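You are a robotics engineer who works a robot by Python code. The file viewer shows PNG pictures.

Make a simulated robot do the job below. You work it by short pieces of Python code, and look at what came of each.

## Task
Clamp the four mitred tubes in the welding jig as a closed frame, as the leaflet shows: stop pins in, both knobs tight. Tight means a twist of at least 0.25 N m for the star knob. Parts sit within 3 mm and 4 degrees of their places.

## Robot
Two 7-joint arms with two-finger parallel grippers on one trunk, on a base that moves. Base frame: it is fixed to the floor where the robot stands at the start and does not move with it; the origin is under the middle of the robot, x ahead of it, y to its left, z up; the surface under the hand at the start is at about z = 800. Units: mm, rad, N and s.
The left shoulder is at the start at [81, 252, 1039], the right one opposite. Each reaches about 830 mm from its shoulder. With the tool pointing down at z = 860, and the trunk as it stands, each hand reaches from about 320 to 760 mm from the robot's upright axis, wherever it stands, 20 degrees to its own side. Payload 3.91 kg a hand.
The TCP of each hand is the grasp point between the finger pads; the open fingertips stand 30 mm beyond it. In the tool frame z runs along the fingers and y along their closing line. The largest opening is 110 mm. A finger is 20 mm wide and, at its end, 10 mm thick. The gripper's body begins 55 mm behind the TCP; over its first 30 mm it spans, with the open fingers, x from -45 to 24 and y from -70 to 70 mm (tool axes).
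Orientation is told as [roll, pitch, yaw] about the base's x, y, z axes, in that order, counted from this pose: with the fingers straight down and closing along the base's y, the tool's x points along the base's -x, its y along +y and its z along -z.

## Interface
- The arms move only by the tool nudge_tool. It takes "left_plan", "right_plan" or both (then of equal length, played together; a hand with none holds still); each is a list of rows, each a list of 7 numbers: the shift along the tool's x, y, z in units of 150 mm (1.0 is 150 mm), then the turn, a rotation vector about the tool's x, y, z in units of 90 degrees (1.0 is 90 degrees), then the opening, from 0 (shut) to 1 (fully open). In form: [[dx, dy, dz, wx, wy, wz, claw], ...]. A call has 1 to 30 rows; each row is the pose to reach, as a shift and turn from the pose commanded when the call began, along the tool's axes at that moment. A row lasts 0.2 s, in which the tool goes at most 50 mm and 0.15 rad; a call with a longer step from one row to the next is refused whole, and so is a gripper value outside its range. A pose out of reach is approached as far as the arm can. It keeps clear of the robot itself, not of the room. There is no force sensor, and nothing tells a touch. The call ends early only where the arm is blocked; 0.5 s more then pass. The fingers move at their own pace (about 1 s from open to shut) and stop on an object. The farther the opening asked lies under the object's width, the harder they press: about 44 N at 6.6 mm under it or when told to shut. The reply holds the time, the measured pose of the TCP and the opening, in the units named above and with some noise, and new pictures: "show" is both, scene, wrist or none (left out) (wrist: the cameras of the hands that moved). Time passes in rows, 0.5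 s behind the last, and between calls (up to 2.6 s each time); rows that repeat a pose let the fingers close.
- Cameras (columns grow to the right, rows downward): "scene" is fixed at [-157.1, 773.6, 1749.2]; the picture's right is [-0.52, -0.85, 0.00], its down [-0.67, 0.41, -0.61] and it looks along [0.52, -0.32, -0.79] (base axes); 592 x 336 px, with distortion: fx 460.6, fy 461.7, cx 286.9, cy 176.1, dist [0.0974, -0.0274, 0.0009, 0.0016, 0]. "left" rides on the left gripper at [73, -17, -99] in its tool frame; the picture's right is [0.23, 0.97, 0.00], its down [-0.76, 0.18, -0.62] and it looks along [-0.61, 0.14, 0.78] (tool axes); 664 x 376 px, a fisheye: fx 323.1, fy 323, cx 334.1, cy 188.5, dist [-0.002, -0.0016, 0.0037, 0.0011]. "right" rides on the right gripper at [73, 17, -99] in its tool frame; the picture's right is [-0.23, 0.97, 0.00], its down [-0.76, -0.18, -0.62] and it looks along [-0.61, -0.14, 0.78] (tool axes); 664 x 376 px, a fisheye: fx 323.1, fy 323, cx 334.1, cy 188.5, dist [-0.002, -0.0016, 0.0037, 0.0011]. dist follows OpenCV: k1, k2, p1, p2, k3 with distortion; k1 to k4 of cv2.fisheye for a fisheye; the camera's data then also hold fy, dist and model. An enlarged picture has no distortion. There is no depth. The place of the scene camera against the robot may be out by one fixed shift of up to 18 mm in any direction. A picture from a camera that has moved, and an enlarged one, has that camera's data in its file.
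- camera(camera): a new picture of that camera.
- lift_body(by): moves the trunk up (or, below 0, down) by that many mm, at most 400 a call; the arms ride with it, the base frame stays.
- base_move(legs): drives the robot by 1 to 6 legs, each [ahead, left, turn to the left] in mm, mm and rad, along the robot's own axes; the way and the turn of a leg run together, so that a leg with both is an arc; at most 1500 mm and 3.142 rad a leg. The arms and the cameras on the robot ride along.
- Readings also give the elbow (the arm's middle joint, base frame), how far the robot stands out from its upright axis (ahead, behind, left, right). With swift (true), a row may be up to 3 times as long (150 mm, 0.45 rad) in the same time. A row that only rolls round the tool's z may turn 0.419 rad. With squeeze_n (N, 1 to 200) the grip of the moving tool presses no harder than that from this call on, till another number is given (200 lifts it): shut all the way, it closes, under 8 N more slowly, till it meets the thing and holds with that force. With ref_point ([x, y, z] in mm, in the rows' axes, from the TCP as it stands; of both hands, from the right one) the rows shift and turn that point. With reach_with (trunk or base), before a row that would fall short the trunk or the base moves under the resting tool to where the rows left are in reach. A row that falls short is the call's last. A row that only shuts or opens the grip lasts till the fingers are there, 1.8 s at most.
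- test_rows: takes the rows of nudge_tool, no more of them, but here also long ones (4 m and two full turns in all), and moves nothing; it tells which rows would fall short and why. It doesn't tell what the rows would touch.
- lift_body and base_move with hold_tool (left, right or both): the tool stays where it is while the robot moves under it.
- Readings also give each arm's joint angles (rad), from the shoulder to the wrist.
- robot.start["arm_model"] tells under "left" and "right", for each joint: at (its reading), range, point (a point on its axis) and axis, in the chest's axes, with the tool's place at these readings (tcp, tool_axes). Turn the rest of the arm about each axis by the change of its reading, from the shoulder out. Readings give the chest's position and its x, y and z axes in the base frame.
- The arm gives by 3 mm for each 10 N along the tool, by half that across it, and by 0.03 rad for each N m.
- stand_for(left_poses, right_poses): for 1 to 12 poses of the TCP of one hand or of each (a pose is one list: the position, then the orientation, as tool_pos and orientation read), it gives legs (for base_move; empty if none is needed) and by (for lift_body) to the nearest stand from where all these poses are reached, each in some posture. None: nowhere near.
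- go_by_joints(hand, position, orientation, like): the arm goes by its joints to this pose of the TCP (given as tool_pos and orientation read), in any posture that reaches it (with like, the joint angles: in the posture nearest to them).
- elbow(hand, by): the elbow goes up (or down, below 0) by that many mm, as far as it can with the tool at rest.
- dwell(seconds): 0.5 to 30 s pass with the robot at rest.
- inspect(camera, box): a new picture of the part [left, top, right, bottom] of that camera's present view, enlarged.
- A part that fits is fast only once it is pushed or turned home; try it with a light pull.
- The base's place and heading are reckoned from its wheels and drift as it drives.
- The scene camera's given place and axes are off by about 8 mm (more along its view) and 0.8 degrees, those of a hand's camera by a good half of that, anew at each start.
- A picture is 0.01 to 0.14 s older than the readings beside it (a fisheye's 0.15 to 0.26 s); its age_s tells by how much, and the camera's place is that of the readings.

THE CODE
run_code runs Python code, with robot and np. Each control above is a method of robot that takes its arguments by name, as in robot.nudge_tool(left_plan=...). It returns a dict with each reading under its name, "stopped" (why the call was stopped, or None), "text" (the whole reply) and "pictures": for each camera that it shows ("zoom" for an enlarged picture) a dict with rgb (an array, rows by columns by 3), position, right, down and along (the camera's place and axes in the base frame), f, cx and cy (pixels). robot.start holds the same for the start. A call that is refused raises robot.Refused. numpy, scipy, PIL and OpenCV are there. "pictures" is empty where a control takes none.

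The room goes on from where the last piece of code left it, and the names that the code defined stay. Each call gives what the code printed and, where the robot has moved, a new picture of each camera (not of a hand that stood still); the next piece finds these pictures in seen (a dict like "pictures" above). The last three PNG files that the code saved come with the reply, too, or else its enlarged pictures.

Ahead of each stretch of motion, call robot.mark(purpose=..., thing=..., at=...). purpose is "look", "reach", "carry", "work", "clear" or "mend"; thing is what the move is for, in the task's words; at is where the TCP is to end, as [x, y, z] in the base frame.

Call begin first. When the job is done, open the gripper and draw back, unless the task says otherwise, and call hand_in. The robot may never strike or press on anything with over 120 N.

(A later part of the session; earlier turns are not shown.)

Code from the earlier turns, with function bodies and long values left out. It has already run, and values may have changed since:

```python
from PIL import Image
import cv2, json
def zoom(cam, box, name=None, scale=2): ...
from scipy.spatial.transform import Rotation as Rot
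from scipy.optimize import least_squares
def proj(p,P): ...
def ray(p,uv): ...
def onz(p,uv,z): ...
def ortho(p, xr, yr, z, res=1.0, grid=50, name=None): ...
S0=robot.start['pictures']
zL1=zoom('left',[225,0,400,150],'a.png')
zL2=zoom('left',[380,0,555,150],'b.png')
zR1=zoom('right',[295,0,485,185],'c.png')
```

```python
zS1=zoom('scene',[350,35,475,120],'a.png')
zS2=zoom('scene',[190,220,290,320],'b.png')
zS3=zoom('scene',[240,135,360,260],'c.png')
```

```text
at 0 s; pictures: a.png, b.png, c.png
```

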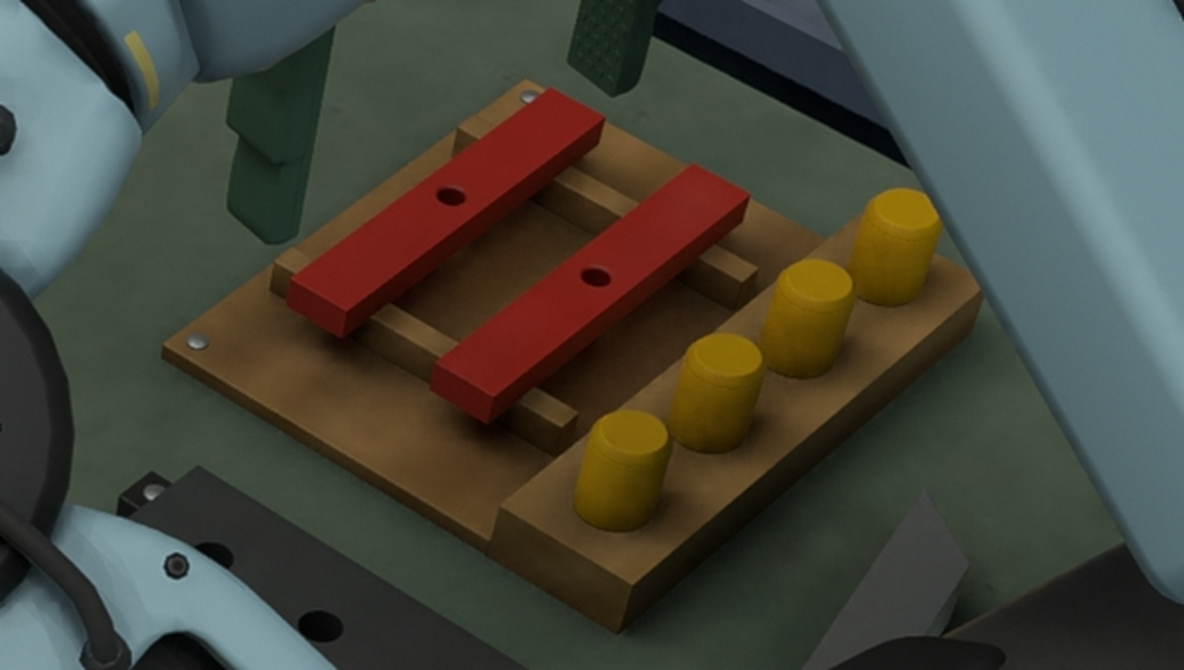

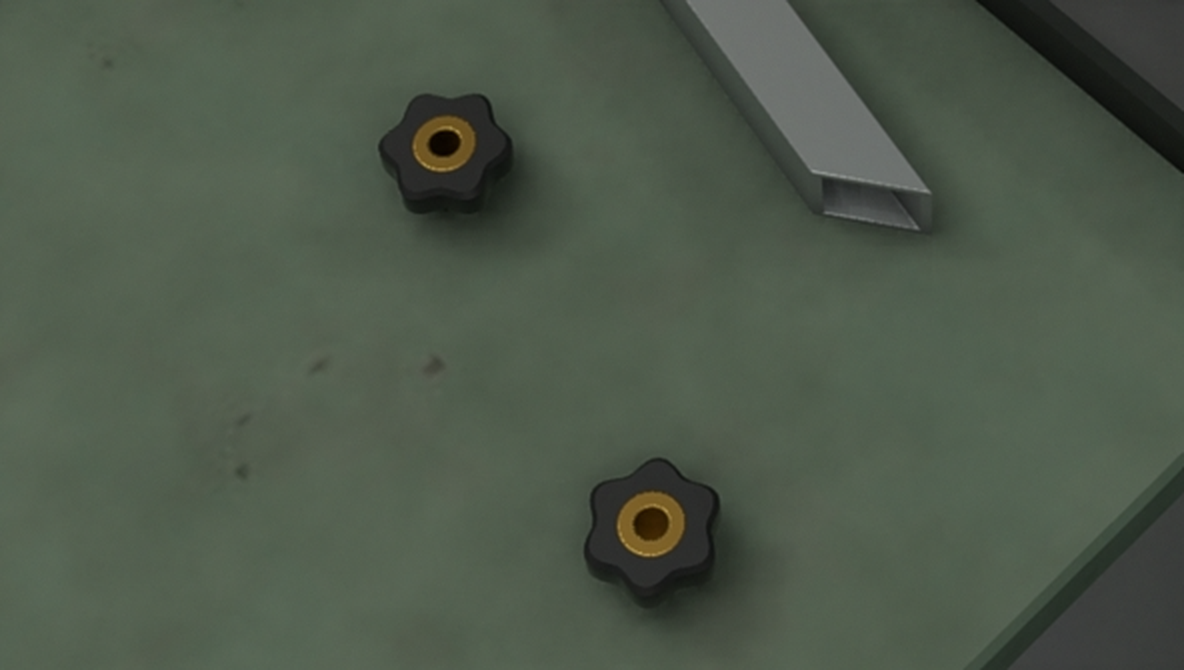

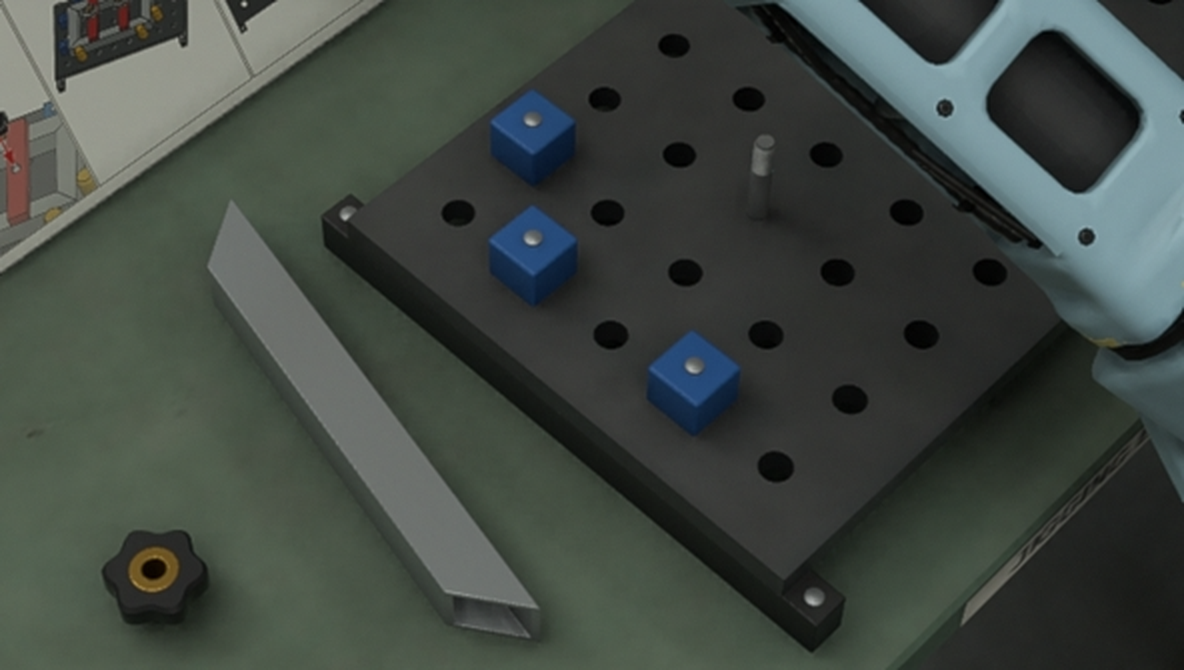

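```python
def Rz(a): return np.array([[np.cos(a),-np.sin(a),0],[np.sin(a),np.cos(a),0],[0,0,1]])
def hole(pl,r,c,dz=0,pitch=50):
    return np.array(pl[:3])+Rz(pl[3])@np.array([-pitch*r,-pitch*c,dz])
def find_holes(p,z,dbg=None,rmin=6,rmax=10.5):
    g=cv2.GaussianBlur(p['rgb'].astype(np.float32).mean(2),(0,0),0.7)
    # local plate brightness
    k=max(15,int(p['f']*30/ max(150,(p['position'][2]-z)))|1)
    bg=cv2.morphologyEx(g,cv2.MORPH_CLOSE,cv2.getStructuringElement(cv2.MORPH_ELLIPSE,(k,k)))
    rat=g/np.maximum(bg,1)
    up=3
    ru=cv2.resize(rat,None,fx=up,fy=up,interpolation=cv2.INTER_CUBIC)
    m=(ru<0.62).astype(np.uint8)
    cs,_=cv2.findContours(m,cv2.RETR_EXTERNAL,cv2.CHAIN_APPROX_NONE)
    out=[]
    H,W=g.shape
    for c in cs:
        if len(c)<30: continue
        q=(c[:,0,:]+0.5)/up-0.5
        if q[:,0].min()<1 or q[:,1].min()<1 or q[:,0].max()>W-2 or q[:,1].max()>H-2: continue
        P=onz(p,q,z)[:,:2]
        A=np.c_[2*P,np.ones(len(P))]; s=np.linalg.lstsq(A,(P**2).sum(1),rcond=None)[0]
        r=np.sqrt(s[2]+s[0]**2+s[1]**2); e=np.hypot(P[:,0]-s[0],P[:,1]-s[1])-r
        if rmin<r<rmax and e.std()<0.35:
            out.append((s[0],s[1],r,e.std(),*proj(p,[s[0],s[1],z])[0]))
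    return np.array(out).reshape(-1,6)
zR2=zoom('right',[500,0,664,110])
zS4=zoom('scene',[340,85,450,170])
obs0={}
for n,p in dict(L1=zL1,L2=zL2,R2=zR2,S3=zS3,S4=zS4).items():
    h=find_holes(p,835); obs0[n]=(p,h); print(n); print(h)
```

```text
L1
[[507.65 217.     8.22   0.05 541.77 485.18]
 [530.56 117.74   8.2    0.05 304.43 484.22]
 [542.05  68.     8.22   0.05 185.43 483.78]
 [457.96 205.7    8.21   0.05 552.09 364.62]
 [469.39 156.09   8.22   0.04 424.47 364.03]
 [480.83 106.42   8.22   0.05 296.63 363.43]
 [492.26  56.7    8.21   0.05 168.58 362.77]
 [419.7  144.78   8.22   0.04 425.92 223.5 ]
 [431.09  95.11   8.23   0.04 287.56 222.66]
 [442.53  45.36   8.23   0.04 148.84 221.92]
 [358.71 183.06   8.22   0.04 578.05  58.91]
 [370.03 133.49   8.23   0.05 427.68  57.76]
 [381.39  83.82   8.23   0.04 276.89  56.67]
 [392.78  34.07   8.24   0.04 125.69  55.62]]
L2
[[461.97 414.74   8.1    0.08 348.29 504.33]
 [484.76 316.04   8.1    0.06 163.96 503.6 ]
 [496.18 266.58   8.1    0.06  71.52 503.25]
 [423.83 354.16   8.12   0.05 285.29 410.13]
 [435.17 304.71   8.13   0.05 185.99 409.56]
 [446.57 255.23   8.12   0.05  86.51 409.11]
 [362.98 392.11   8.13   0.05 426.04 301.42]
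 [374.29 342.78   8.13   0.06 318.94 300.77]
 [396.95 243.93   8.14   0.05 104.05 299.47]
 [324.77 331.48   8.15   0.05 358.74 171.95]
 [336.06 282.08   8.15   0.05 241.84 171.1 ]
 [347.37 232.62   8.16   0.05 124.7  170.23]]
R2
[[542.28  76.27   8.14   0.11 187.93 586.86]
 [531.39 125.91   8.1    0.11 239.96 565.02]
 [492.93  65.19   8.17   0.11 188.72 539.65]
 [509.6  225.3    8.1    0.12 355.93 516.37]
 [481.98 114.82   8.11   0.09 244.91 514.24]
 [498.66 275.13   8.13   0.1  420.91 489.08]
 [471.05 164.51   8.14   0.09 305.61 486.81]
 [443.56  54.19   8.15   0.08 189.75 484.59]
 [487.7  325.04   8.14   0.11 491.34 459.52]
 [460.13 214.21   8.13   0.09 371.28 457.16]
 [432.64 103.77   8.12   0.08 250.75 454.77]
 [449.17 264.01   8.16   0.09 442.72 424.87]
 [421.65 153.42   8.13   0.09 317.11 422.27]
 [394.23  43.13   8.13   0.09 190.87 419.67]
 [438.22 313.9    8.15   0.09 520.68 389.69]
 [383.24  92.69   8.12   0.09 257.67 384.02]
 [427.21 363.88   8.21   0.1  606.17 351.05]
 [399.69 252.9    8.18   0.09 468.84 348.02]
 [372.26 142.31   8.16   0.09 330.86 344.99]
 [344.95  32.14   8.17   0.07 192.29 341.95]
 [361.27 192.03   8.19   0.09 411.47 302.03]
 [333.95  81.67   8.2    0.08 266.07 298.72]
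 [350.22 241.76   8.17   0.08 500.6  254.42]
 [322.93 131.28   8.18   0.07 347.71 250.89]
 [339.2  291.61   8.2    0.08 599.75 201.56]
 [311.86 180.95   8.19   0.08 438.55 197.58]
 [300.83 230.71   8.19   0.07 540.2  138.06]]
S3
[[273.09 380.12   7.76   0.1  387.33 232.95]
 [284.53 332.03   7.75   0.09 424.42 199.27]
 [332.57 343.61   7.76   0.09 382.39 166.98]
 [369.05 403.12   7.81   0.11 304.91 167.1 ]
 [295.95 283.95   7.81   0.11 460.09 166.89]
 [380.5  355.09   7.73   0.1  342.1  135.93]
 [307.4  235.92   7.8    0.11 494.36 135.73]
 [343.98 295.43   7.77   0.11 418.29 135.78]
 [428.41 366.57   7.77   0.1  303.29 106.04]
 [465.02 426.03   7.67   0.13 228.62 106.04]
 [355.4  247.34   7.79   0.1  452.76 105.76]
 [403.32 258.97   7.78   0.11 412.53  77.01]
 [440.   318.44   7.79   0.12 339.17  76.97]
 [487.91 329.93   7.62   0.16 301.78  49.19]
 [451.34 270.44   7.75   0.12 373.81  49.15]
 [499.2  281.9    7.7    0.12 336.53  22.36]]
S4
[[402.94 259.13   7.89   0.08  95.7  309.99]
 [450.94 270.62   7.85   0.08  38.6  268.94]
 [352.7   43.83   7.89   0.11 400.98 228.89]
 [400.69  55.39   7.89   0.09 340.55 190.7 ]
 [448.69  66.89   7.89   0.09 282.21 153.75]
 [496.59  78.35   8.41   0.17 225.95 118.1 ]]
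at 0 s; pictures: 015_zoom.png, 016_zoom.png
```

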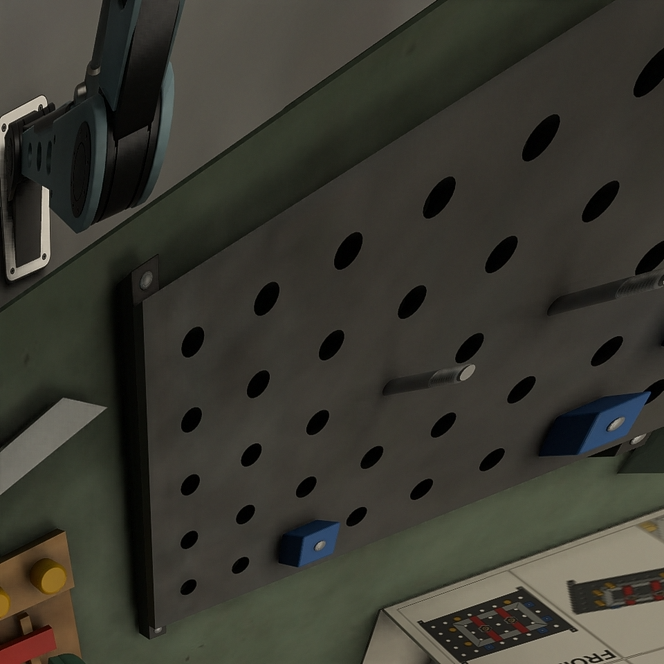

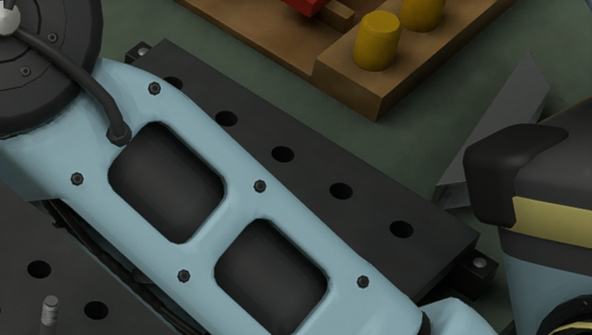

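```python
def corr(p,c):
    # c: shift (3, camera axes) + rotvec (3, camera axes)
    A=np.array([p['right'],p['down'],p['along']]).T
    u,_,vt=np.linalg.svd(A); A=u@vt
    q=dict(p); q['position']=p['position']+A@np.asarray(c[:3])
    B=A@Rot.from_rotvec(c[3:6]).as_matrix()
    q['right'],q['down'],q['along']=B.T
    return q
pl0=np.array([462,414.7,842,np.radians(12.9)])
def assign(p,h,pl,z):
    out=[]
    for row in h:
        P=onz(p,row[4:6],pl[2])[0]; d=Rz(-pl[3])@(P-pl[:3]); r=round(-d[0]/50); c=round(-d[1]/50)
        if 0<=r<5 and 0<=c<8: out.append((r,c,row[4],row[5]))
    return np.array(out)
A0={n:(p,assign(p,h[h[:,3]<0.15],pl0,835)) for n,(p,h) in obs0.items()}
def res(x,ret=False):
    pl=x[:4]; cs=dict(L=x[4:10],R=x[10:16],S=x[16:22]); out=[]
    for n,(p,a) in A0.items():
        q=corr(p,cs[n[0]]); P=np.array([hole(pl,r,c) for r,c in a[:,:2]])
        e=(proj(q,P)-a[:,2:]).ravel()/0.2; out.append(e)
        if ret: print(n,np.sqrt((e**2).mean())*0.2)
    for k,s in (('L',(2.5,0.0045)),('R',(2.5,0.0045)),('S',(10,0.008))):
        out.append(cs[k][:3]/s[0]); out.append(cs[k][3:]/s[1])
    return np.concatenate(out)
s=least_squares(res,np.r_[pl0,np.zeros(18)],x_scale=np.r_[1,1,1,.002,[1,1,1,.002,.002,.002]*3]); res(s.x,True)
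PL=s.x[:4].copy(); C0=dict(L=s.x[4:10],R=s.x[10:16],S=s.x[16:22])
print(PL[:3],np.degrees(PL[3]))
for k,v in C0.items(): print(k,v[:3],np.degrees(v[3:]))
for i in range(6):
    r=robot.camera(camera='left'); p=r['pictures']['left']; print(r.keys() if i==0 else '', p['position'],p['along'].tolist(), r.get('left_tool_pos'), r.get('left_orientation'))
```

```text
L1 0.05473461972276063
L2 0.03028063367320188
R2 0.028040080638956702
S3 0.07544726808212088
S4 0.1507162693267641
[461.08 412.41 839.84] 12.76848346554404
L [-0.41 -0.56  3.21] [0.06 0.21 0.27]
R [ 0.    0.58 -2.15] [-0.07 -0.16 -0.4 ]
S [  8.45  -0.95 -15.7 ] [0.23 0.27 0.52]
dict_keys(['stopped', 'text', 'taken', 'pictures']) [ 336.3  122.6 1258.2] [0.6065, 0.142, -0.7822] None None
 [ 336.3  122.6 1258.2] [0.6065, 0.142, -0.7822] None None
 [ 336.3  122.6 1258.2] [0.6065, 0.142, -0.7822] None None
 [ 336.3  122.6 1258.2] [0.6065, 0.142, -0.7822] None None
 [ 336.3  122.6 1258.2] [0.6065, 0.142, -0.7822] None None
 [ 336.3  122.6 1258.2] [0.6065, 0.142, -0.7822] None None
at 0 s; pictures: none, as the robot has not moved
```

```python
def tri(*obs):
    A=np.zeros((3,3)); b=np.zeros(3); R=[]
    for p,uv in obs:
        d=ray(p,uv)[0]; M=np.eye(3)-np.outer(d,d); A+=M; b+=M@p['position']; R.append((M,p['position']))
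    X=np.linalg.solve(A,b)
    return X,[round(float(np.linalg.norm(M@(X-o))),2) for M,o in R]
def h2(u,v,s=2): return ((u+0.5)/s-0.5,(v+0.5)/s-0.5)
cL1,cL2,cR1,cR2,cS1,cS2,cS3=[corr(z,C0[k]) for z,k in ((zL1,'L'),(zL2,'L'),(zR1,'R'),(zR2,'R'),(zS1,'S'),(zS2,'S'),(zS3,'S'))]
def toP(X): return Rz(-PL[3])@(np.asarray(X)-PL[:3])
print('stud2',*tri((cL2,h2(505,657)),(cS3,h2(764,143))), hole(PL,2,2))
print('stud4',*tri((cL1,h2(1166,522)),(cR2,(467,373))), hole(PL,2,4))
for a,b in (((1040,398),(630,433)),((750,535),(724,356)),((481,657),(814,281)),((236,775),(902,208))):
    X,e=tri((cR1,h2(*a)),(cS1,h2(*b))); print('pin',X,e,toP(X))
for a,b in (((697,853),(595,276)),((775,1074),(451,195))):
    X,e=tri((cR1,h2(*a)),(cS1,h2(*b))); print('strap hole',X,e,toP(X))
for a,b in (((1033,652),(492,398)),((1056,757),(433,365)),((361,942),(750,195)),((403,1029),(694,164)),((462,1152),(605,119)),((497,1225),(550,87))):
    X,e=tri((cR1,h2(*a)),(cS1,h2(*b))); print('strap corner',X,e,toP(X))
print('strap low',tri((cR1,h2(1016,633)),(cS1,h2(488,424))))
print('rack top',tri((cR1,h2(1102,147)),(cS1,h2(632,587))), tri((cR1,h2(1149,435)),(cS1,h2(501,505))))
print('table',tri((cR1,h2(1060,132)),(cS1,h2(621,634))))
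print('tube tip',tri((cR1,h2(487,182)),(cS1,h2(925,490))))
print('long tube tip',tri((cL2,h2(789,1268)),(cS3,h2(232,200))),tri((cL2,h2(934,1205)),(cS3,h2(208,265))))
print('block',tri((cL2,h2(1128,270)),(cS3,h2(693,408))))
zL3=zoom('left',[235,170,400,260],'a.png')
zL4=zoom('left',[560,0,664,130],'b.png')
zS5=zoom('scene',[65,195,145,265],'c.png')
```

```text
stud2 [385.67 293.14 891.37] [0.04, 0.04] [385.66 292.78 839.84]
stud4 [407.89 195.23 892.8 ] [0.22, 0.22] [407.76 195.26 839.84]
pin [491.53 -82.22 860.97] [0.41, 0.41] [ -79.63 -489.13   21.13]
pin [ 505.11 -140.76  860.69] [0.38, 0.38] [ -79.32 -549.23   20.86]
pin [ 518.44 -199.59  860.38] [1.03, 1.03] [ -79.32 -609.55   20.54]
pin [ 532.04 -258.22  860.98] [0.88, 0.88] [ -79.02 -669.73   21.15]
strap hole [ 584.68 -154.07  837.74] [0.0, 0.0] [  -4.66 -579.79   -2.1 ]
strap hole [ 652.39 -138.61  838.18] [0.12, 0.12] [  64.8  -579.68   -1.66]
strap corner [552.63 -74.38 836.78] [0.2, 0.2] [ -18.3  -494.99   -3.05]
strap corner [579.54 -68.14 836.4 ] [0.33, 0.33] [   9.32 -494.84   -3.44]
strap corner [ 589.79 -239.83  837.49] [0.19, 0.19] [ -18.63 -664.56   -2.34]
strap corner [ 616.16 -233.77  838.22] [0.51, 0.51] [   8.42 -664.48   -1.61]
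strap corner [ 658.34 -224.57  837.01] [0.55, 0.55] [  51.59 -664.82   -2.83]
strap corner [ 684.87 -218.56  837.95] [0.08, 0.08] [  78.8  -664.83   -1.89]
strap low (array([551.92, -74.55, 824.57]), [0.45, 0.45])
rack top (array([455.59, -60.28, 825.11]), [0.54, 0.54]) (array([513.58, -47.6 , 826.32]), [0.41, 0.41])
table (array([454.96, -60.97, 801.46]), [0.7, 0.7])
tube tip (array([ 433.22, -183.45,  829.41]), [0.45, 0.45])
long tube tip (array([533.28, 496.07, 829.37]), [0.42, 0.42]) (array([503.5 , 524.35, 830.47]), [0.05, 0.05])
block (array([297.74, 390.85, 863.14]), [0.58, 0.58])
at 0 s; pictures: a.png, b.png, c.png
```

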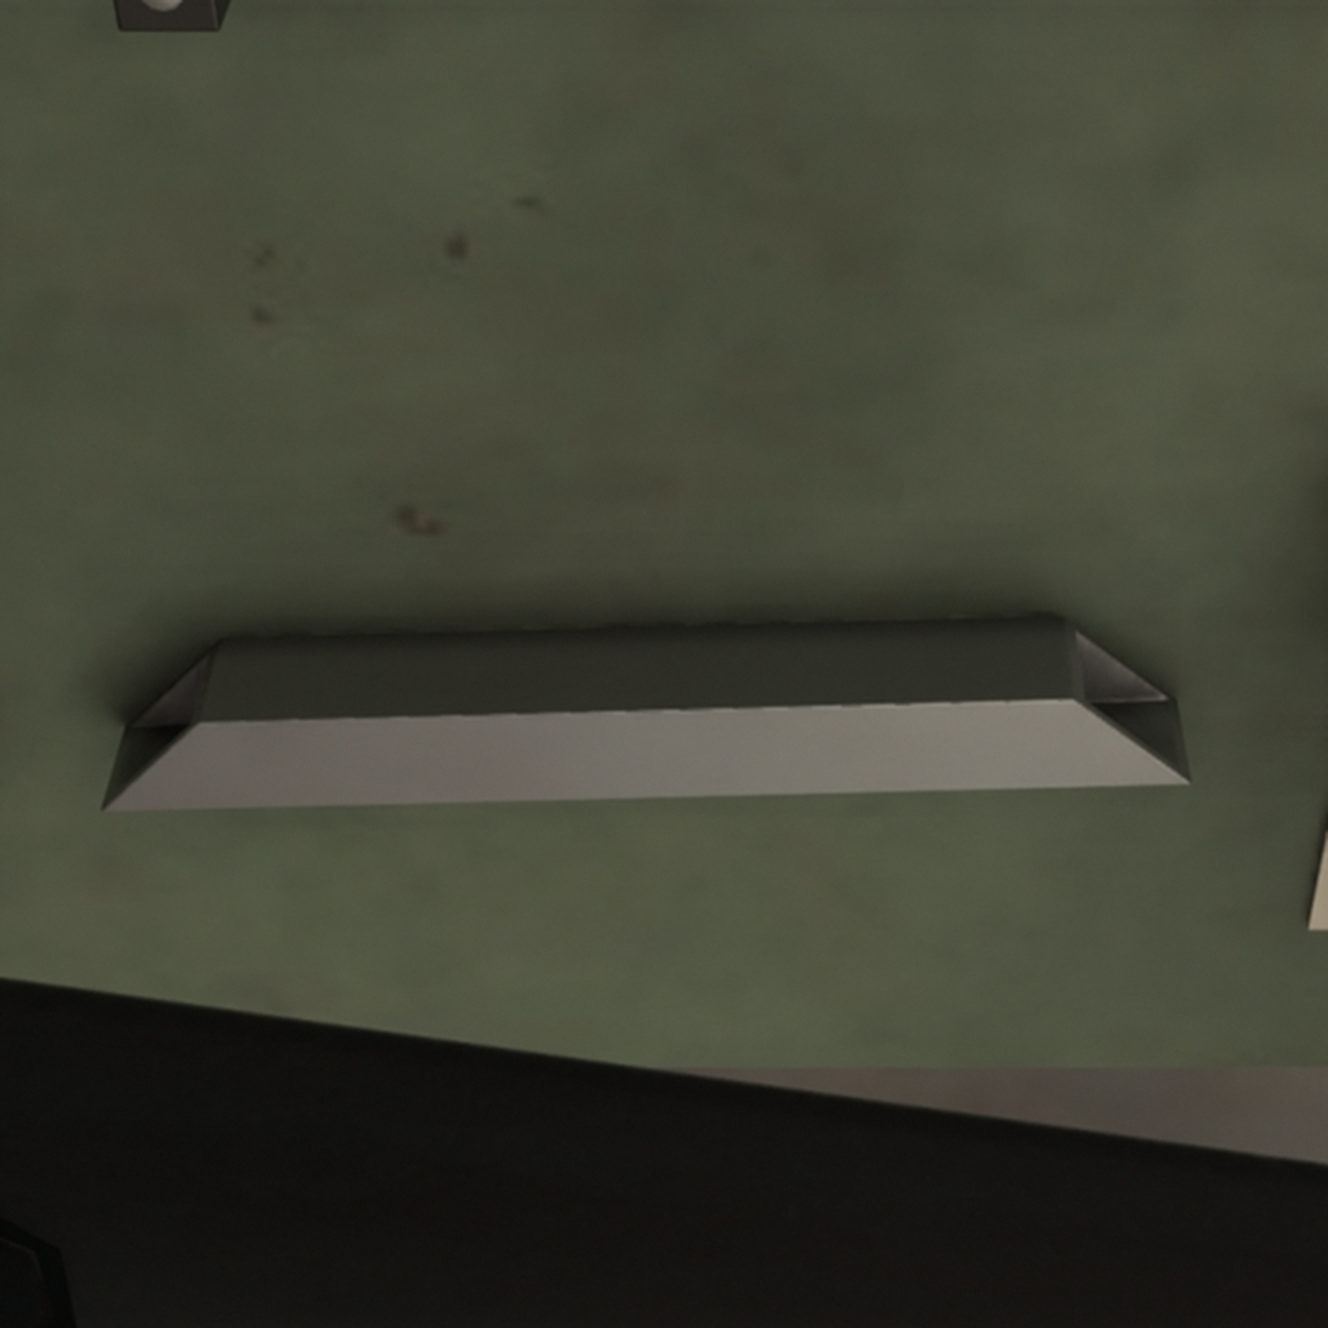

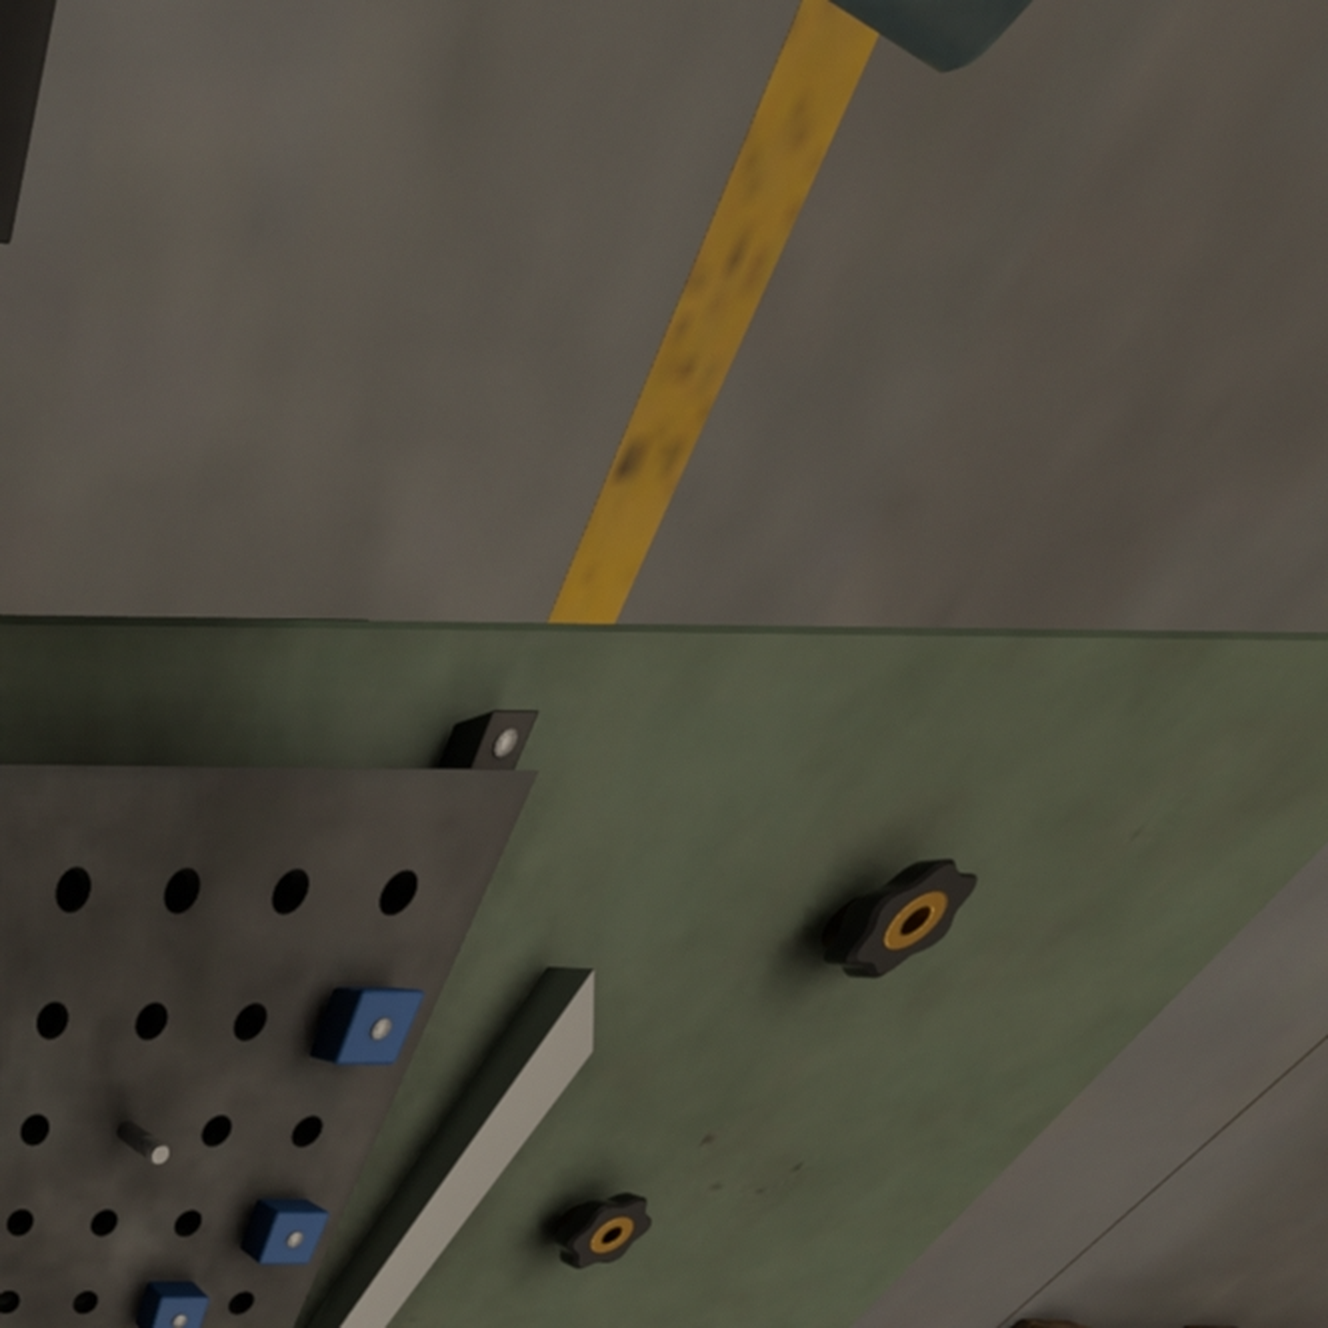

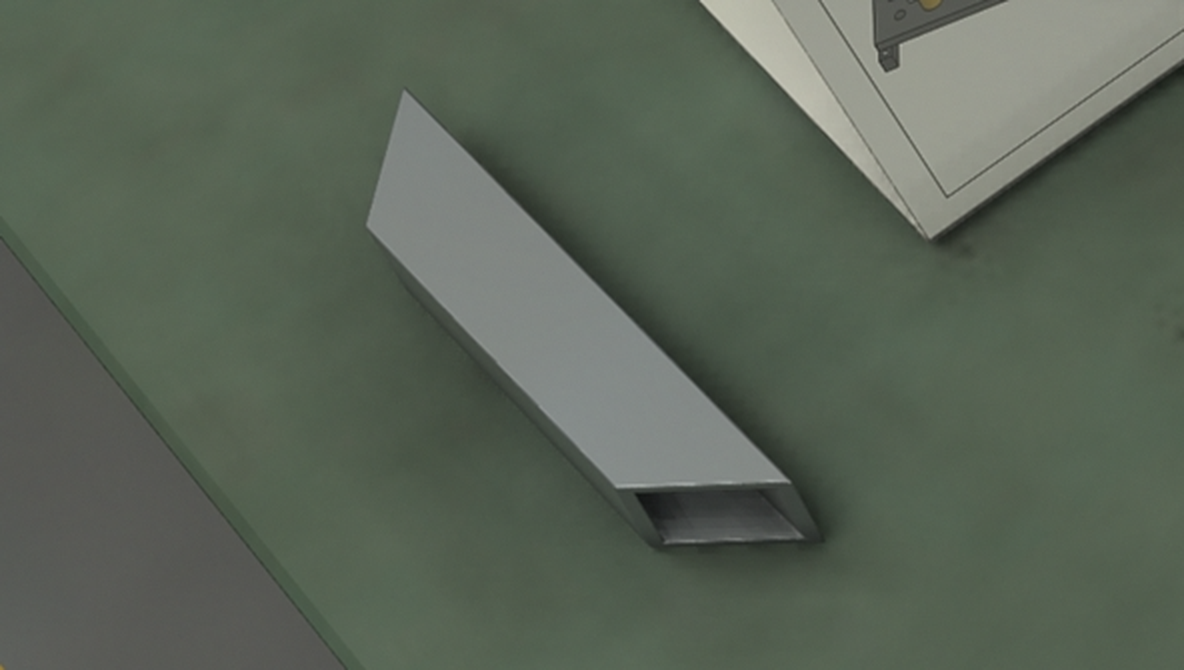

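```python
cL3,cL4,cS5=corr(zL3,C0['L']),corr(zL4,C0['L']),corr(zS5,C0['S'])
print('knob near',*tri((cL4,h2(915,920)),(cS2,h2(651,523))))
print('knob far',*tri((cL4,h2(612,1235)),(cS2,h2(444,143))))
print('longA near tip',*tri((cL4,h2(594,970)),(cS2,h2(930,193))),*tri((cL4,h2(593,1050)),(cS2,h2(815,173))))
print('longA near tip bottom',*tri((cL4,h2(548,968)),(cS2,h2(928,232))))
ZT=829.7
def tube(c):
    # c: outer tip1, outer tip2, inner2, inner1
    c=np.array(c)[:,:2]; d=(c[1]-c[0])+(c[2]-c[3]); d/=np.linalg.norm(d)
    mo=(c[0]+c[1])/2; mi=(c[2]+c[3])/2; n=np.array([-d[1],d[0]]); 
    if n@(mo-mi)<0: n=-n
    print('centre',(mo+mi)/2,'outer len',np.linalg.norm(c[1]-c[0]).round(1),'inner',np.linalg.norm(c[2]-c[3]).round(1),'w',(n@(mo-mi)).round(1),'outward normal deg',np.degrees(np.arctan2(n[1],n[0])).round(2))
    return (mo+mi)/2,np.arctan2(n[1],n[0])
TA=tube(onz(cS3,[h2(232,200),h2(540,608),h2(447,594),h2(208,265)],ZT))
TB=tube(onz(cL3,[h2(103,810),h2(1191,783),h2(1076,699),h2(200,722)],ZT))
TC=tube(onz(cS5,[h2(405,88),h2(793,482),h2(616,488),h2(366,226)],ZT))
print(onz(cR2,[(107,407),(64,398)],ZT), onz(cR1,[h2(487,182),h2(522,0),h2(708,0)],ZT), onz(cS1,[h2(925,490),h2(970,566),h2(803,669)],ZT))
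# block footprint and plate corners
print('block',[toP(x) for x in onz(cL1,[h2(775,953),h2(923,953),h2(921,1087),h2(777,1087)],863.5)])
print('table edge',onz(cL4,[h2(0,620),h2(1327,636)],800),[toP(x) for x in onz(cL4,[h2(0,620),h2(1327,636)],800)])
print('plate corner',toP(onz(cL4,h2(538,771),840)[0]),toP(onz(cL1,h2(234,1117),840)[0]))
zR3=zoom('right',[330,0,480,60],'a.png')
zS6=zoom('scene',[380,220,500,336],'b.png')
zS7=zoom('scene',[290,0,592,336],'c.png')
```

```text
knob near [215.46 626.95 827.54] [0.1, 0.1]
knob far [372.7  619.87 827.73] [0.04, 0.04]
longA near tip [267.03 490.35 829.46] [0.12, 0.12] [294.69 519.41 829.69] [0.63, 0.63]
longA near tip bottom [267.48 490.41 801.14] [0.23, 0.23]
centre [399.11 507.51] outer len 266.1 inner 210.6 w 29.0 outward normal deg -88.73
centre [767.48 184.89] outer len 267.1 inner 208.6 w 29.4 outward normal deg 14.9
centre [550.59 835.5 ] outer len 167.3 inner 108.5 w 29.5 outward normal deg -75.08
[[367.08 -30.64 829.7 ]
 [352.71 -68.04 829.7 ]] [[ 433.59 -183.27  829.7 ]
 [ 405.31 -172.24  829.7 ]
 [ 413.35 -137.16  829.7 ]] [[ 432.58 -183.26  829.7 ]
 [ 394.27 -167.98  829.7 ]
 [ 387.93  -79.5   829.7 ]]
block [array([ -13.96, -264.6 ,   23.66]), array([ -14.08, -235.35,   23.66]), array([  15.03, -234.83,   23.66]), array([  15.14, -264.53,   23.66])]
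table edge [[221.87 164.24 800.  ]
 [ 95.45 722.07 800.  ]] [array([-288.15, -189.17,  -39.84]), array([-288.15,  382.81,  -39.84])]
plate corner [-239.71   39.46    0.16] [  34.83 -384.82    0.16]
at 0 s; pictures: a.png, b.png, c.png
```

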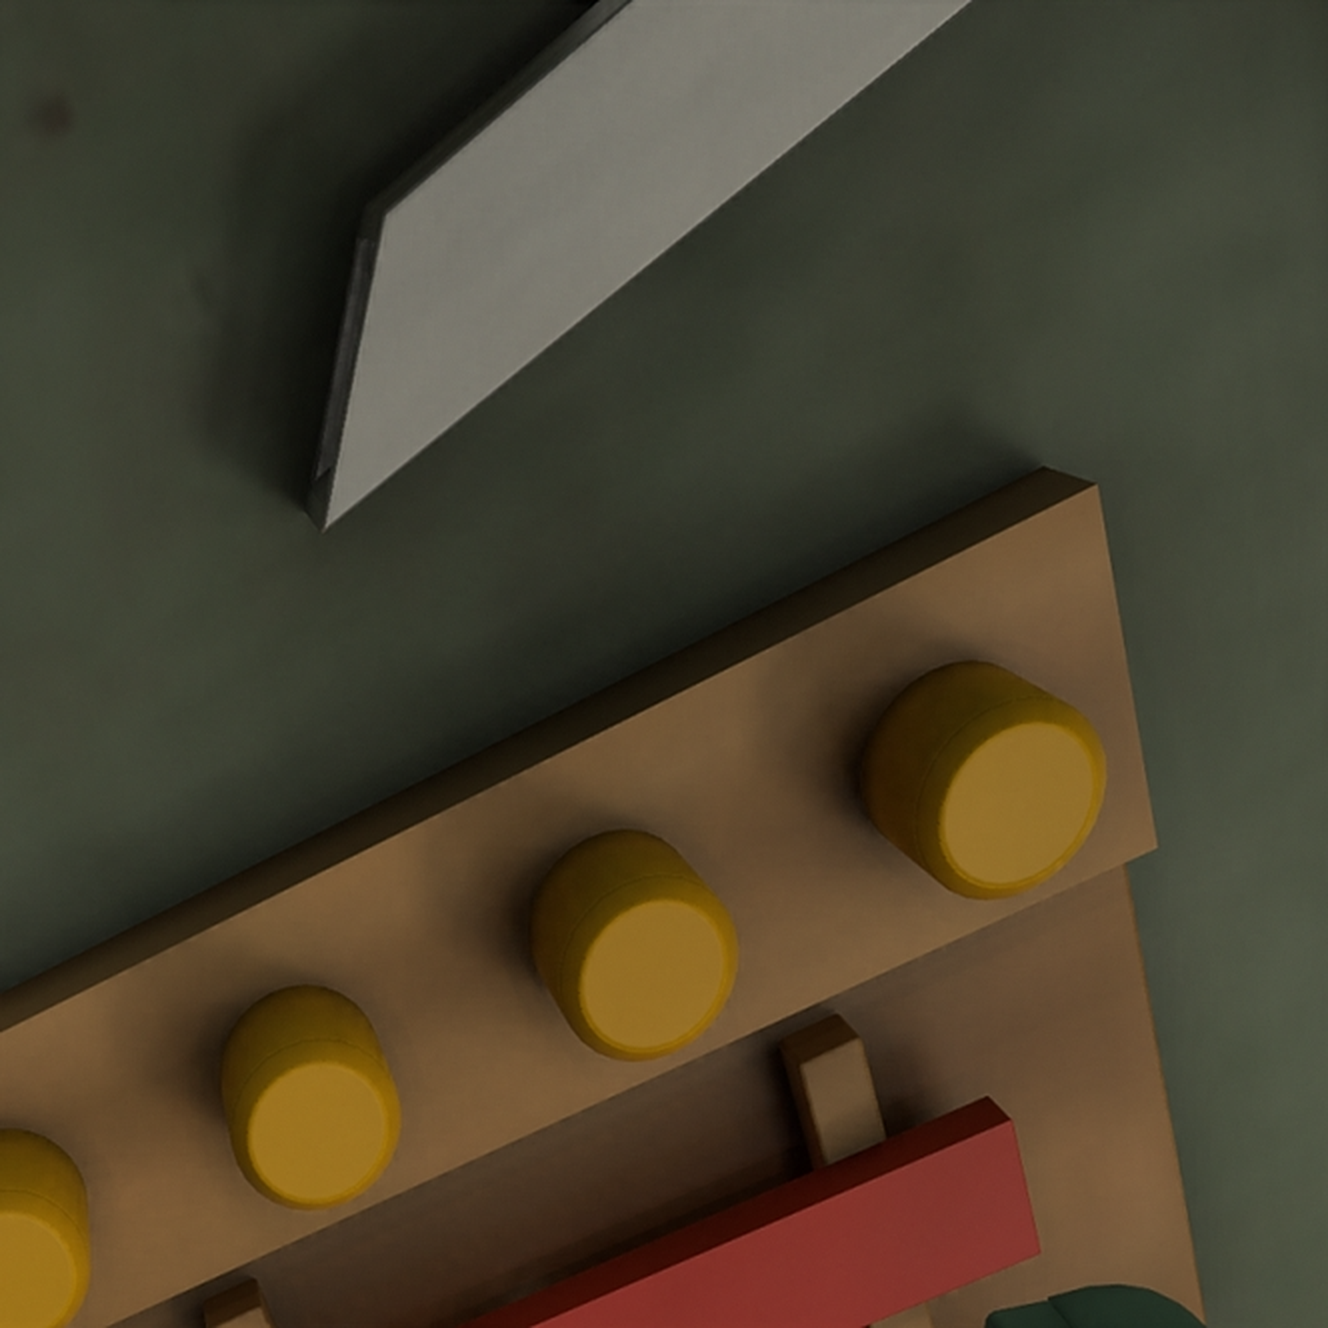

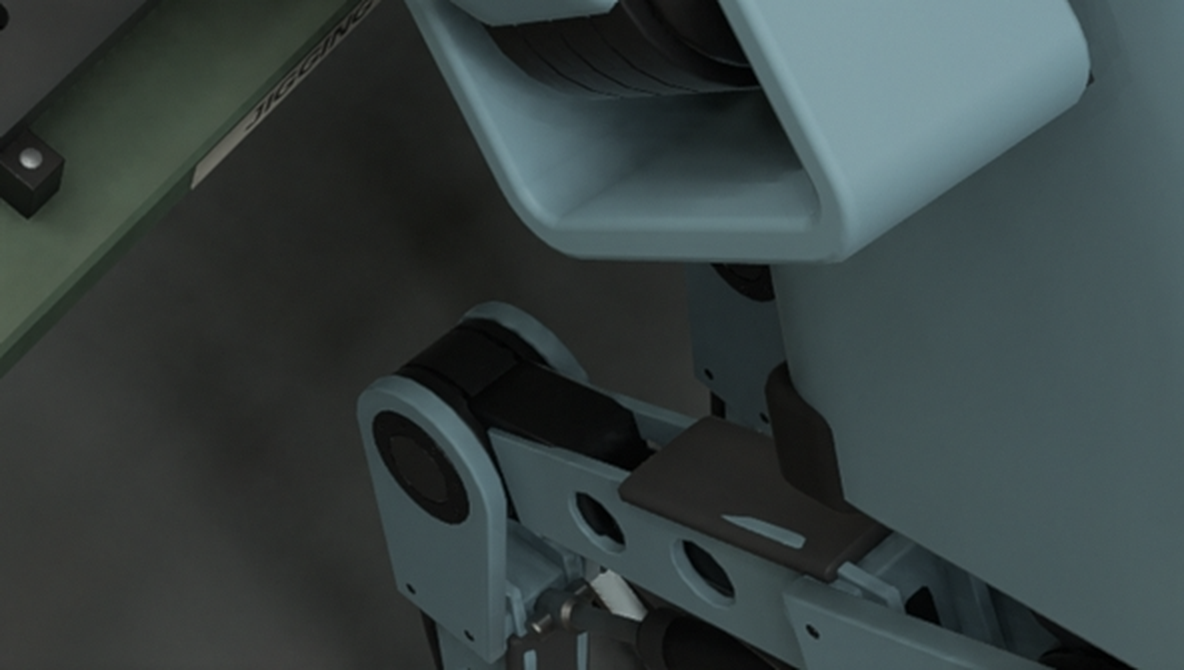

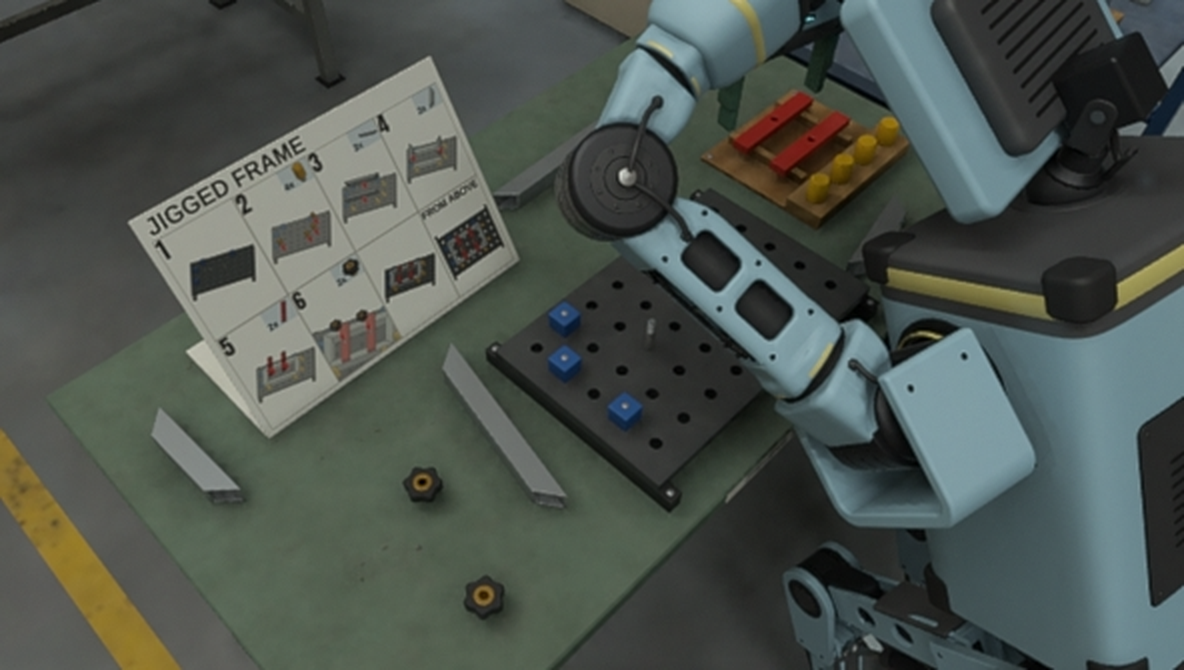

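```python
R0=np.diag([-1.,1,-1])
def ori2R(o): return Rot.from_euler('xyz',o).as_matrix()@R0
def R2ori(R): return Rot.from_matrix(R@R0).as_euler('xyz')
def Ry_(deg): return Rz(np.radians(deg))@R0
ST=dict(robot.start)
CMD={h:[np.array(ST[h+'_tool_pos'],float),ori2R(ST[h+'_orientation']),1.0] for h in ('left','right')}
def row(h,P,R,g,base=None):
    P0,R0_,_=base or CMD[h]
    return [*(R0_.T@(np.asarray(P)-P0)/150),*(Rot.from_matrix(R0_.T@R).as_rotvec()/(np.pi/2)),float(g)]
AM=robot.start['arm_model']
def fk(h,q,st=None,full=False):
    st=st or ST; m=AM[h]; R=np.eye(3); t=np.zeros(3); pts=[]
    for i in range(7):
        a=np.array(m['axis'][i]); a=a/np.linalg.norm(a); p=np.array(m['point'][i])
        pts.append(R@p+t)
        Ri=Rot.from_rotvec(a*(q[i]-m['at'][i])).as_matrix()
        t=t+R@(p-Ri@p); R=R@Ri
    C=np.array(st['chest axes']).T; c=np.array(st['chest position'])
    P=c+C@(R@np.array(m['tcp'])+t); RR=C@R@np.array(m['tool_axes']).T
    if full: return P,RR,[c+C@p for p in pts]
    return P,RR
def ik(h,P,R,q0,st=None,w=0.3):
    lo,hi=np.array(AM[h]['range']).T; q0=np.clip(q0,lo+1e-3,hi-1e-3)
    def f(q):
        p,r=fk(h,q,st); return np.r_[p-P,200*Rot.from_matrix(r.T@R).as_rotvec(),w*(q-q0)]
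    s=least_squares(f,q0,bounds=(lo,hi)); return s.x,np.linalg.norm(s.fun[:6])
for h in ('left','right'):
    P,R,pts=fk(h,ST[h+'_joint angles'],full=True); print(h,P,R2ori(R)); print(np.array(pts))
psi=np.degrees(PL[3])
def T(h,*poses):
    rows=[row(h,P,Ry_(y),0.5) for P,y in poses]
    r=robot.test_rows(**{h+'_plan':rows}); return r['text']
for nm,h,P,y in [('pin1','right',[491.5,-82.2,863],psi),('pin4','right',[532,-258,863],psi),('h41','right',hole(PL,4,1,38),psi),('h41','right',hole(PL,4,1,38),psi+60),('h45','right',hole(PL,4,5,38),psi),('h16','right',hole(PL,1,6,38),psi),
   ('strap2','right',[652,-138,850],psi+90),('strap2','right',[652,-138,850],psi-90),('stud2','right',hole(PL,2,2,55),psi),('stud2','right',hole(PL,2,2,55),psi+180),
   ('B','left',[767.5,185,838],104.9),('B','left',[767.5,185,838],-75.1),('A','left',[399,507,838],1.3),('C','left',[550,835,838],15),('k1','left',[215,627,835],0),('k2','left',[373,620,835],0)]:
    print(nm,h,round(y),T(h,(np.array(P),y)))
```

```text
left [ 409.28  139.82 1163.02] [-0. -0.  0.]
[[  80.86  181.9  1039.43]
 [  80.86  251.9  1039.43]
 [ 153.01  303.71 1085.08]
 [ 329.82  399.7  1206.2 ]
 [ 370.49  324.88 1263.68]
 [ 408.91  139.97 1353.03]
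 [ 408.99  139.89 1298.  ]]
right [ 449.22 -233.24 1173.2 ] [ 0. -0. -0.]
[[  80.86 -182.1  1039.43]
 [  80.86 -252.1  1039.43]
 [ 137.31 -318.05 1088.79]
 [ 283.92 -449.29 1217.1 ]
 [ 348.51 -393.31 1274.16]
 [ 449.18 -233.39 1363.25]
 [ 449.21 -233.28 1308.22]]
pin1 right 13 every row is in reach
pin4 right 13 every row is in reach
h41 right 13 right hand would fall short: row 1 (row 1: the arm would meet the robot's body; short by 493.0 mm and 0.175 rad; no clear posture reaches the last pose from here; it does with the base 0.0 mm ahead and 200.0 to the left; with reach_with the robot looks for a place from which the rows are in reach)
h41 right 73 right hand would fall short: row 1 (row 1: the arm would meet the robot's body; short by 493.0 mm and 0.96 rad; no clear posture reaches the last pose from here; it does with the base 0.0 mm ahead and 200.0 to the left; with reach_with the robot looks for a place from which the rows are in reach)
h45 right 13 every row is in reach
h16 right 13 every row is in reach
strap2 right 103 every row is in reach
strap2 right -77 every row is in reach
stud2 right 13 right hand would fall short: row 1 (row 1: the arm would meet the other arm; short by 304.0 mm and 0.105 rad; no clear posture reaches the last pose from here; it does with the base 0.0 mm ahead and 200.0 to the left; with reach_with the robot looks for a place from which the rows are in reach)
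stud2 right 193 right hand would fall short: row 1 (row 1: the arm would meet the other arm; short by 302.0 mm and 1.466 rad; no clear posture reaches the last pose from here; it does with the base 0.0 mm ahead and 200.0 to the left; with reach_with the robot looks for a place from which the rows are in reach)
B left 105 left hand would fall short: row 1 (row 1: the arm is stretched; short by 64.0 mm and 0.244 rad; no clear posture reaches the last pose from here; it does with the base 100.0 mm ahead and 0.0 to the left; with reach_with the robot looks for a place from which the rows are in reach)
B left -75 left hand would fall short: row 1 (row 1: the arm is stretched; short by 66.0 mm and 0.192 rad; no clear posture reaches the last pose from here; it does with the base 100.0 mm ahead and 0.0 to the left; with reach_with the robot looks for a place from which the rows are in reach)
A left 1 every row is in reach
C left 15 left hand would fall short: row 1 (row 1: the arm is stretched; short by 133.0 mm and 0.052 rad; no clear posture reaches the last pose from here; it does with the base 141.0 mm ahead and 141.0 to the left; with reach_with the robot looks for a place from which the rows are in reach)
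k1 left 0 every row is in reach
k2 left 0 every row is in reach
at 0 s; pictures: scene
```

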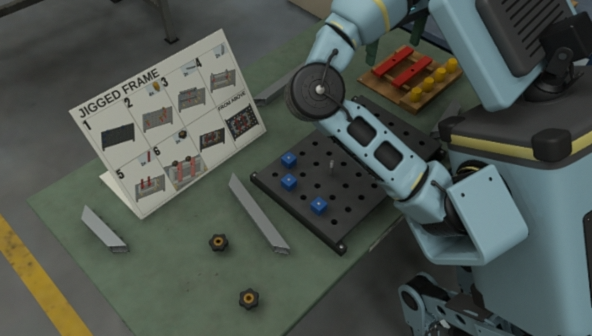

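```python
def pose(P,yaw): 
    y=np.radians((yaw+180)%360-180); return [float(P[0]),float(P[1]),float(P[2]),0,0,float(y)]
def fromP(x,y,z=0): return PL[:3]+Rz(PL[3])@np.array([x,y,z])
pins=[fromP(-79.4,-489.3-60.1*i,21) for i in range(4)]
def SF(l=None,r=None):
    kw={}
    if l: kw['left_poses']=l
    if r: kw['right_poses']=r
    x=robot.stand_for(**kw)
    return x if x is None else {k:v for k,v in x.items() if k not in('pictures','stopped')}
pB=pose([767.5,185,838],104.9); pC=pose([550.6,835.5,838],15); pA=pose([399,507.5,838],1.3)
pk=[pose([215,627,835],0),pose([373,620,835],0)]
print('B',SF([pB])); print('B right',SF(None,[pB])); print('C',SF([pC])); print('BC',SF([pB,pC]))
print('pins R',SF(None,[pose(p,psi) for p in pins]+[pose(hole(PL,r,c,38),psi) for r,c in((4,1),(4,5),(1,6),(3,6))]))
print('pin1 L',SF([pose(pins[0],psi),pose(hole(PL,4,1,38),psi)]))
print('pin1 L',SF([pose(pins[0],psi-40),pose(hole(PL,4,1,38),psi)]))
print('studs L',SF([pose(hole(PL,2,2,60),psi),pose(hole(PL,2,4,60),psi),pose(fromP(-169,-150,38),psi-90),pose(fromP(-169,-150,38),psi+90)]))
print('studs R',SF(None,[pose(hole(PL,2,2,60),psi),pose(hole(PL,2,4,60),psi),pose(fromP(-100,-31,38),psi)]))
for y in (-60,-30,0,13,45,80):
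    print(y,T('left',(pins[0]+[0,0,80],y),(pins[0],y)),'|',T('left',(hole(PL,4,1,38),y)))
```

```text
B {'text': 'legs: [[75.0, 0.0, 0.0], [0.0, 0.0, -0.524]]\nby: 0.0', 'legs': [[75.0, 0.0, 0.0], [0.0, 0.0, -0.524]], 'by': 0.0}
B right {'text': 'legs: [[75.0, 225.0, 0.0], [0.0, 0.0, 0.524]]\nby: 0.0', 'legs': [[75.0, 225.0, 0.0], [0.0, 0.0, 0.524]], 'by': 0.0}
C {'text': 'legs: [[75.0, 300.0, 0.0]]\nby: 0.0', 'legs': [[75.0, 300.0, 0.0]], 'by': 0.0}
BC {'text': 'legs: [[75.0, 150.0, 0.0], [0.0, 0.0, -0.262]]\nby: 0.0', 'legs': [[75.0, 150.0, 0.0], [0.0, 0.0, -0.262]], 'by': 0.0}
pins R {'text': 'legs: [[0.0, 150.0, 0.0]]\nby: 100.0', 'legs': [[0.0, 150.0, 0.0]], 'by': 100.0}
pin1 L {'text': 'legs: [[0.0, -75.0, 0.0]]\nby: 100.0', 'legs': [[0.0, -75.0, 0.0]], 'by': 100.0}
pin1 L {'text': 'legs: [[0.0, -75.0, 0.0]]\nby: 100.0', 'legs': [[0.0, -75.0, 0.0]], 'by': 100.0}
studs L {'text': 'legs: []\nby: 100.0', 'legs': [], 'by': 100.0}
studs R {'text': 'legs: [[0.0, 225.0, 0.0]]\nby: 0.0', 'legs': [[0.0, 225.0, 0.0]], 'by': 0.0}
-60 every row is in reach | left hand would fall short: row 1 (row 1: joint 4 at its end (1 is at the shoulder); short by 101.0 mm and 0.297 rad; the last pose is in reach with the trunk moved by 150.0 mm; with reach_with the robot looks for a place from which the rows are in reach)
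-30 every row is in reach | left hand would fall short: row 1 (row 1: joint 4 at its end (1 is at the shoulder); short by 101.0 mm and 0.157 rad; the last pose is in reach with the trunk moved by 150.0 mm; with reach_with the robot looks for a place from which the rows are in reach)
0 every row is in reach | left hand would fall short: row 1 (row 1: joint 4 at its end (1 is at the shoulder); short by 101.0 mm and 0.0 rad; the last pose is in reach with the trunk moved by 150.0 mm; with reach_with the robot looks for a place from which the rows are in reach)
13 every row is in reach | left hand would fall short: row 1 (row 1: joint 4 at its end (1 is at the shoulder); short by 101.0 mm and 0.052 rad; the last pose is in reach with the trunk moved by 150.0 mm; with reach_with the robot looks for a place from which the rows are in reach)
45 every row is in reach | left hand would fall short: row 1 (row 1: joint 4 at its end (1 is at the shoulder); short by 101.0 mm and 0.209 rad; the last pose is in reach with the trunk moved by 150.0 mm; with reach_with the robot looks for a place from which the rows are in reach)
80 every row is in reach | left hand would fall short: row 1 (row 1: joint 4 at its end (1 is at the shoulder); short by 97.0 mm and 0.367 rad; the last pose is in reach with the trunk moved by 150.0 mm; with reach_with the robot looks for a place from which the rows are in reach)
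at 0 s; pictures: scene
```

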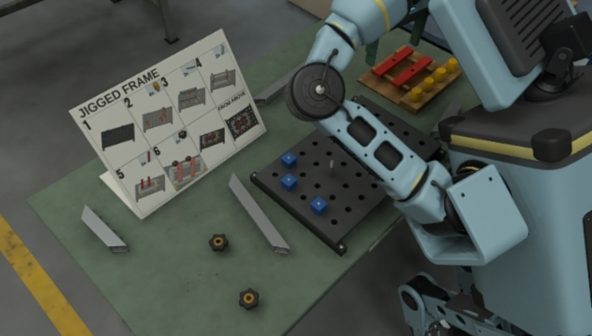

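```python
for x in (690,710,725,740,755,770,800):
    print(x,T('left',(np.array([x,252,838]),0))[:260])
zR4=zoom('right',[490,0,560,50],'a.png')
zS8=zoom('scene',[360,250,480,336],'b.png')
zL5=zoom('left',[480,0,664,376],'c.png')
```

```text
690 every row is in reach
710 every row is in reach
725 every row is in reach
740 left hand would fall short: row 1 (row 1: the arm is stretched; short by 22.0 mm and 0.0 rad; the last pose is in reach with the trunk moved by -100.0 mm; with reach_with the robot looks for a place from which the rows are in reach)
755 left hand would fall short: row 1 (row 1: the arm is stretched; short by 43.0 mm and 0.0 rad; no clear posture reaches the last pose from here; it does with the base 100.0 mm ahead and 0.0 to the left; it does with the tool turned by [0.0, -0.524, 0.0] rad abo
770 left hand would fall short: row 1 (row 1: the arm is stretched; short by 64.0 mm and 0.0 rad; no clear posture reaches the last pose from here; it does with the base 100.0 mm ahead and 0.0 to the left; it does with the tool turned by [0.0, -0.524, 0.0] rad abo
800 left hand would fall short: row 1 (row 1: the arm is stretched; short by 104.0 mm and 0.0 rad; no clear posture reaches the last pose from here; it does with the base 200.0 mm ahead and 0.0 to the left; with reach_with the robot looks for a place from which th
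at 0 s; pictures: scene, a.png, b.png, c.png
```

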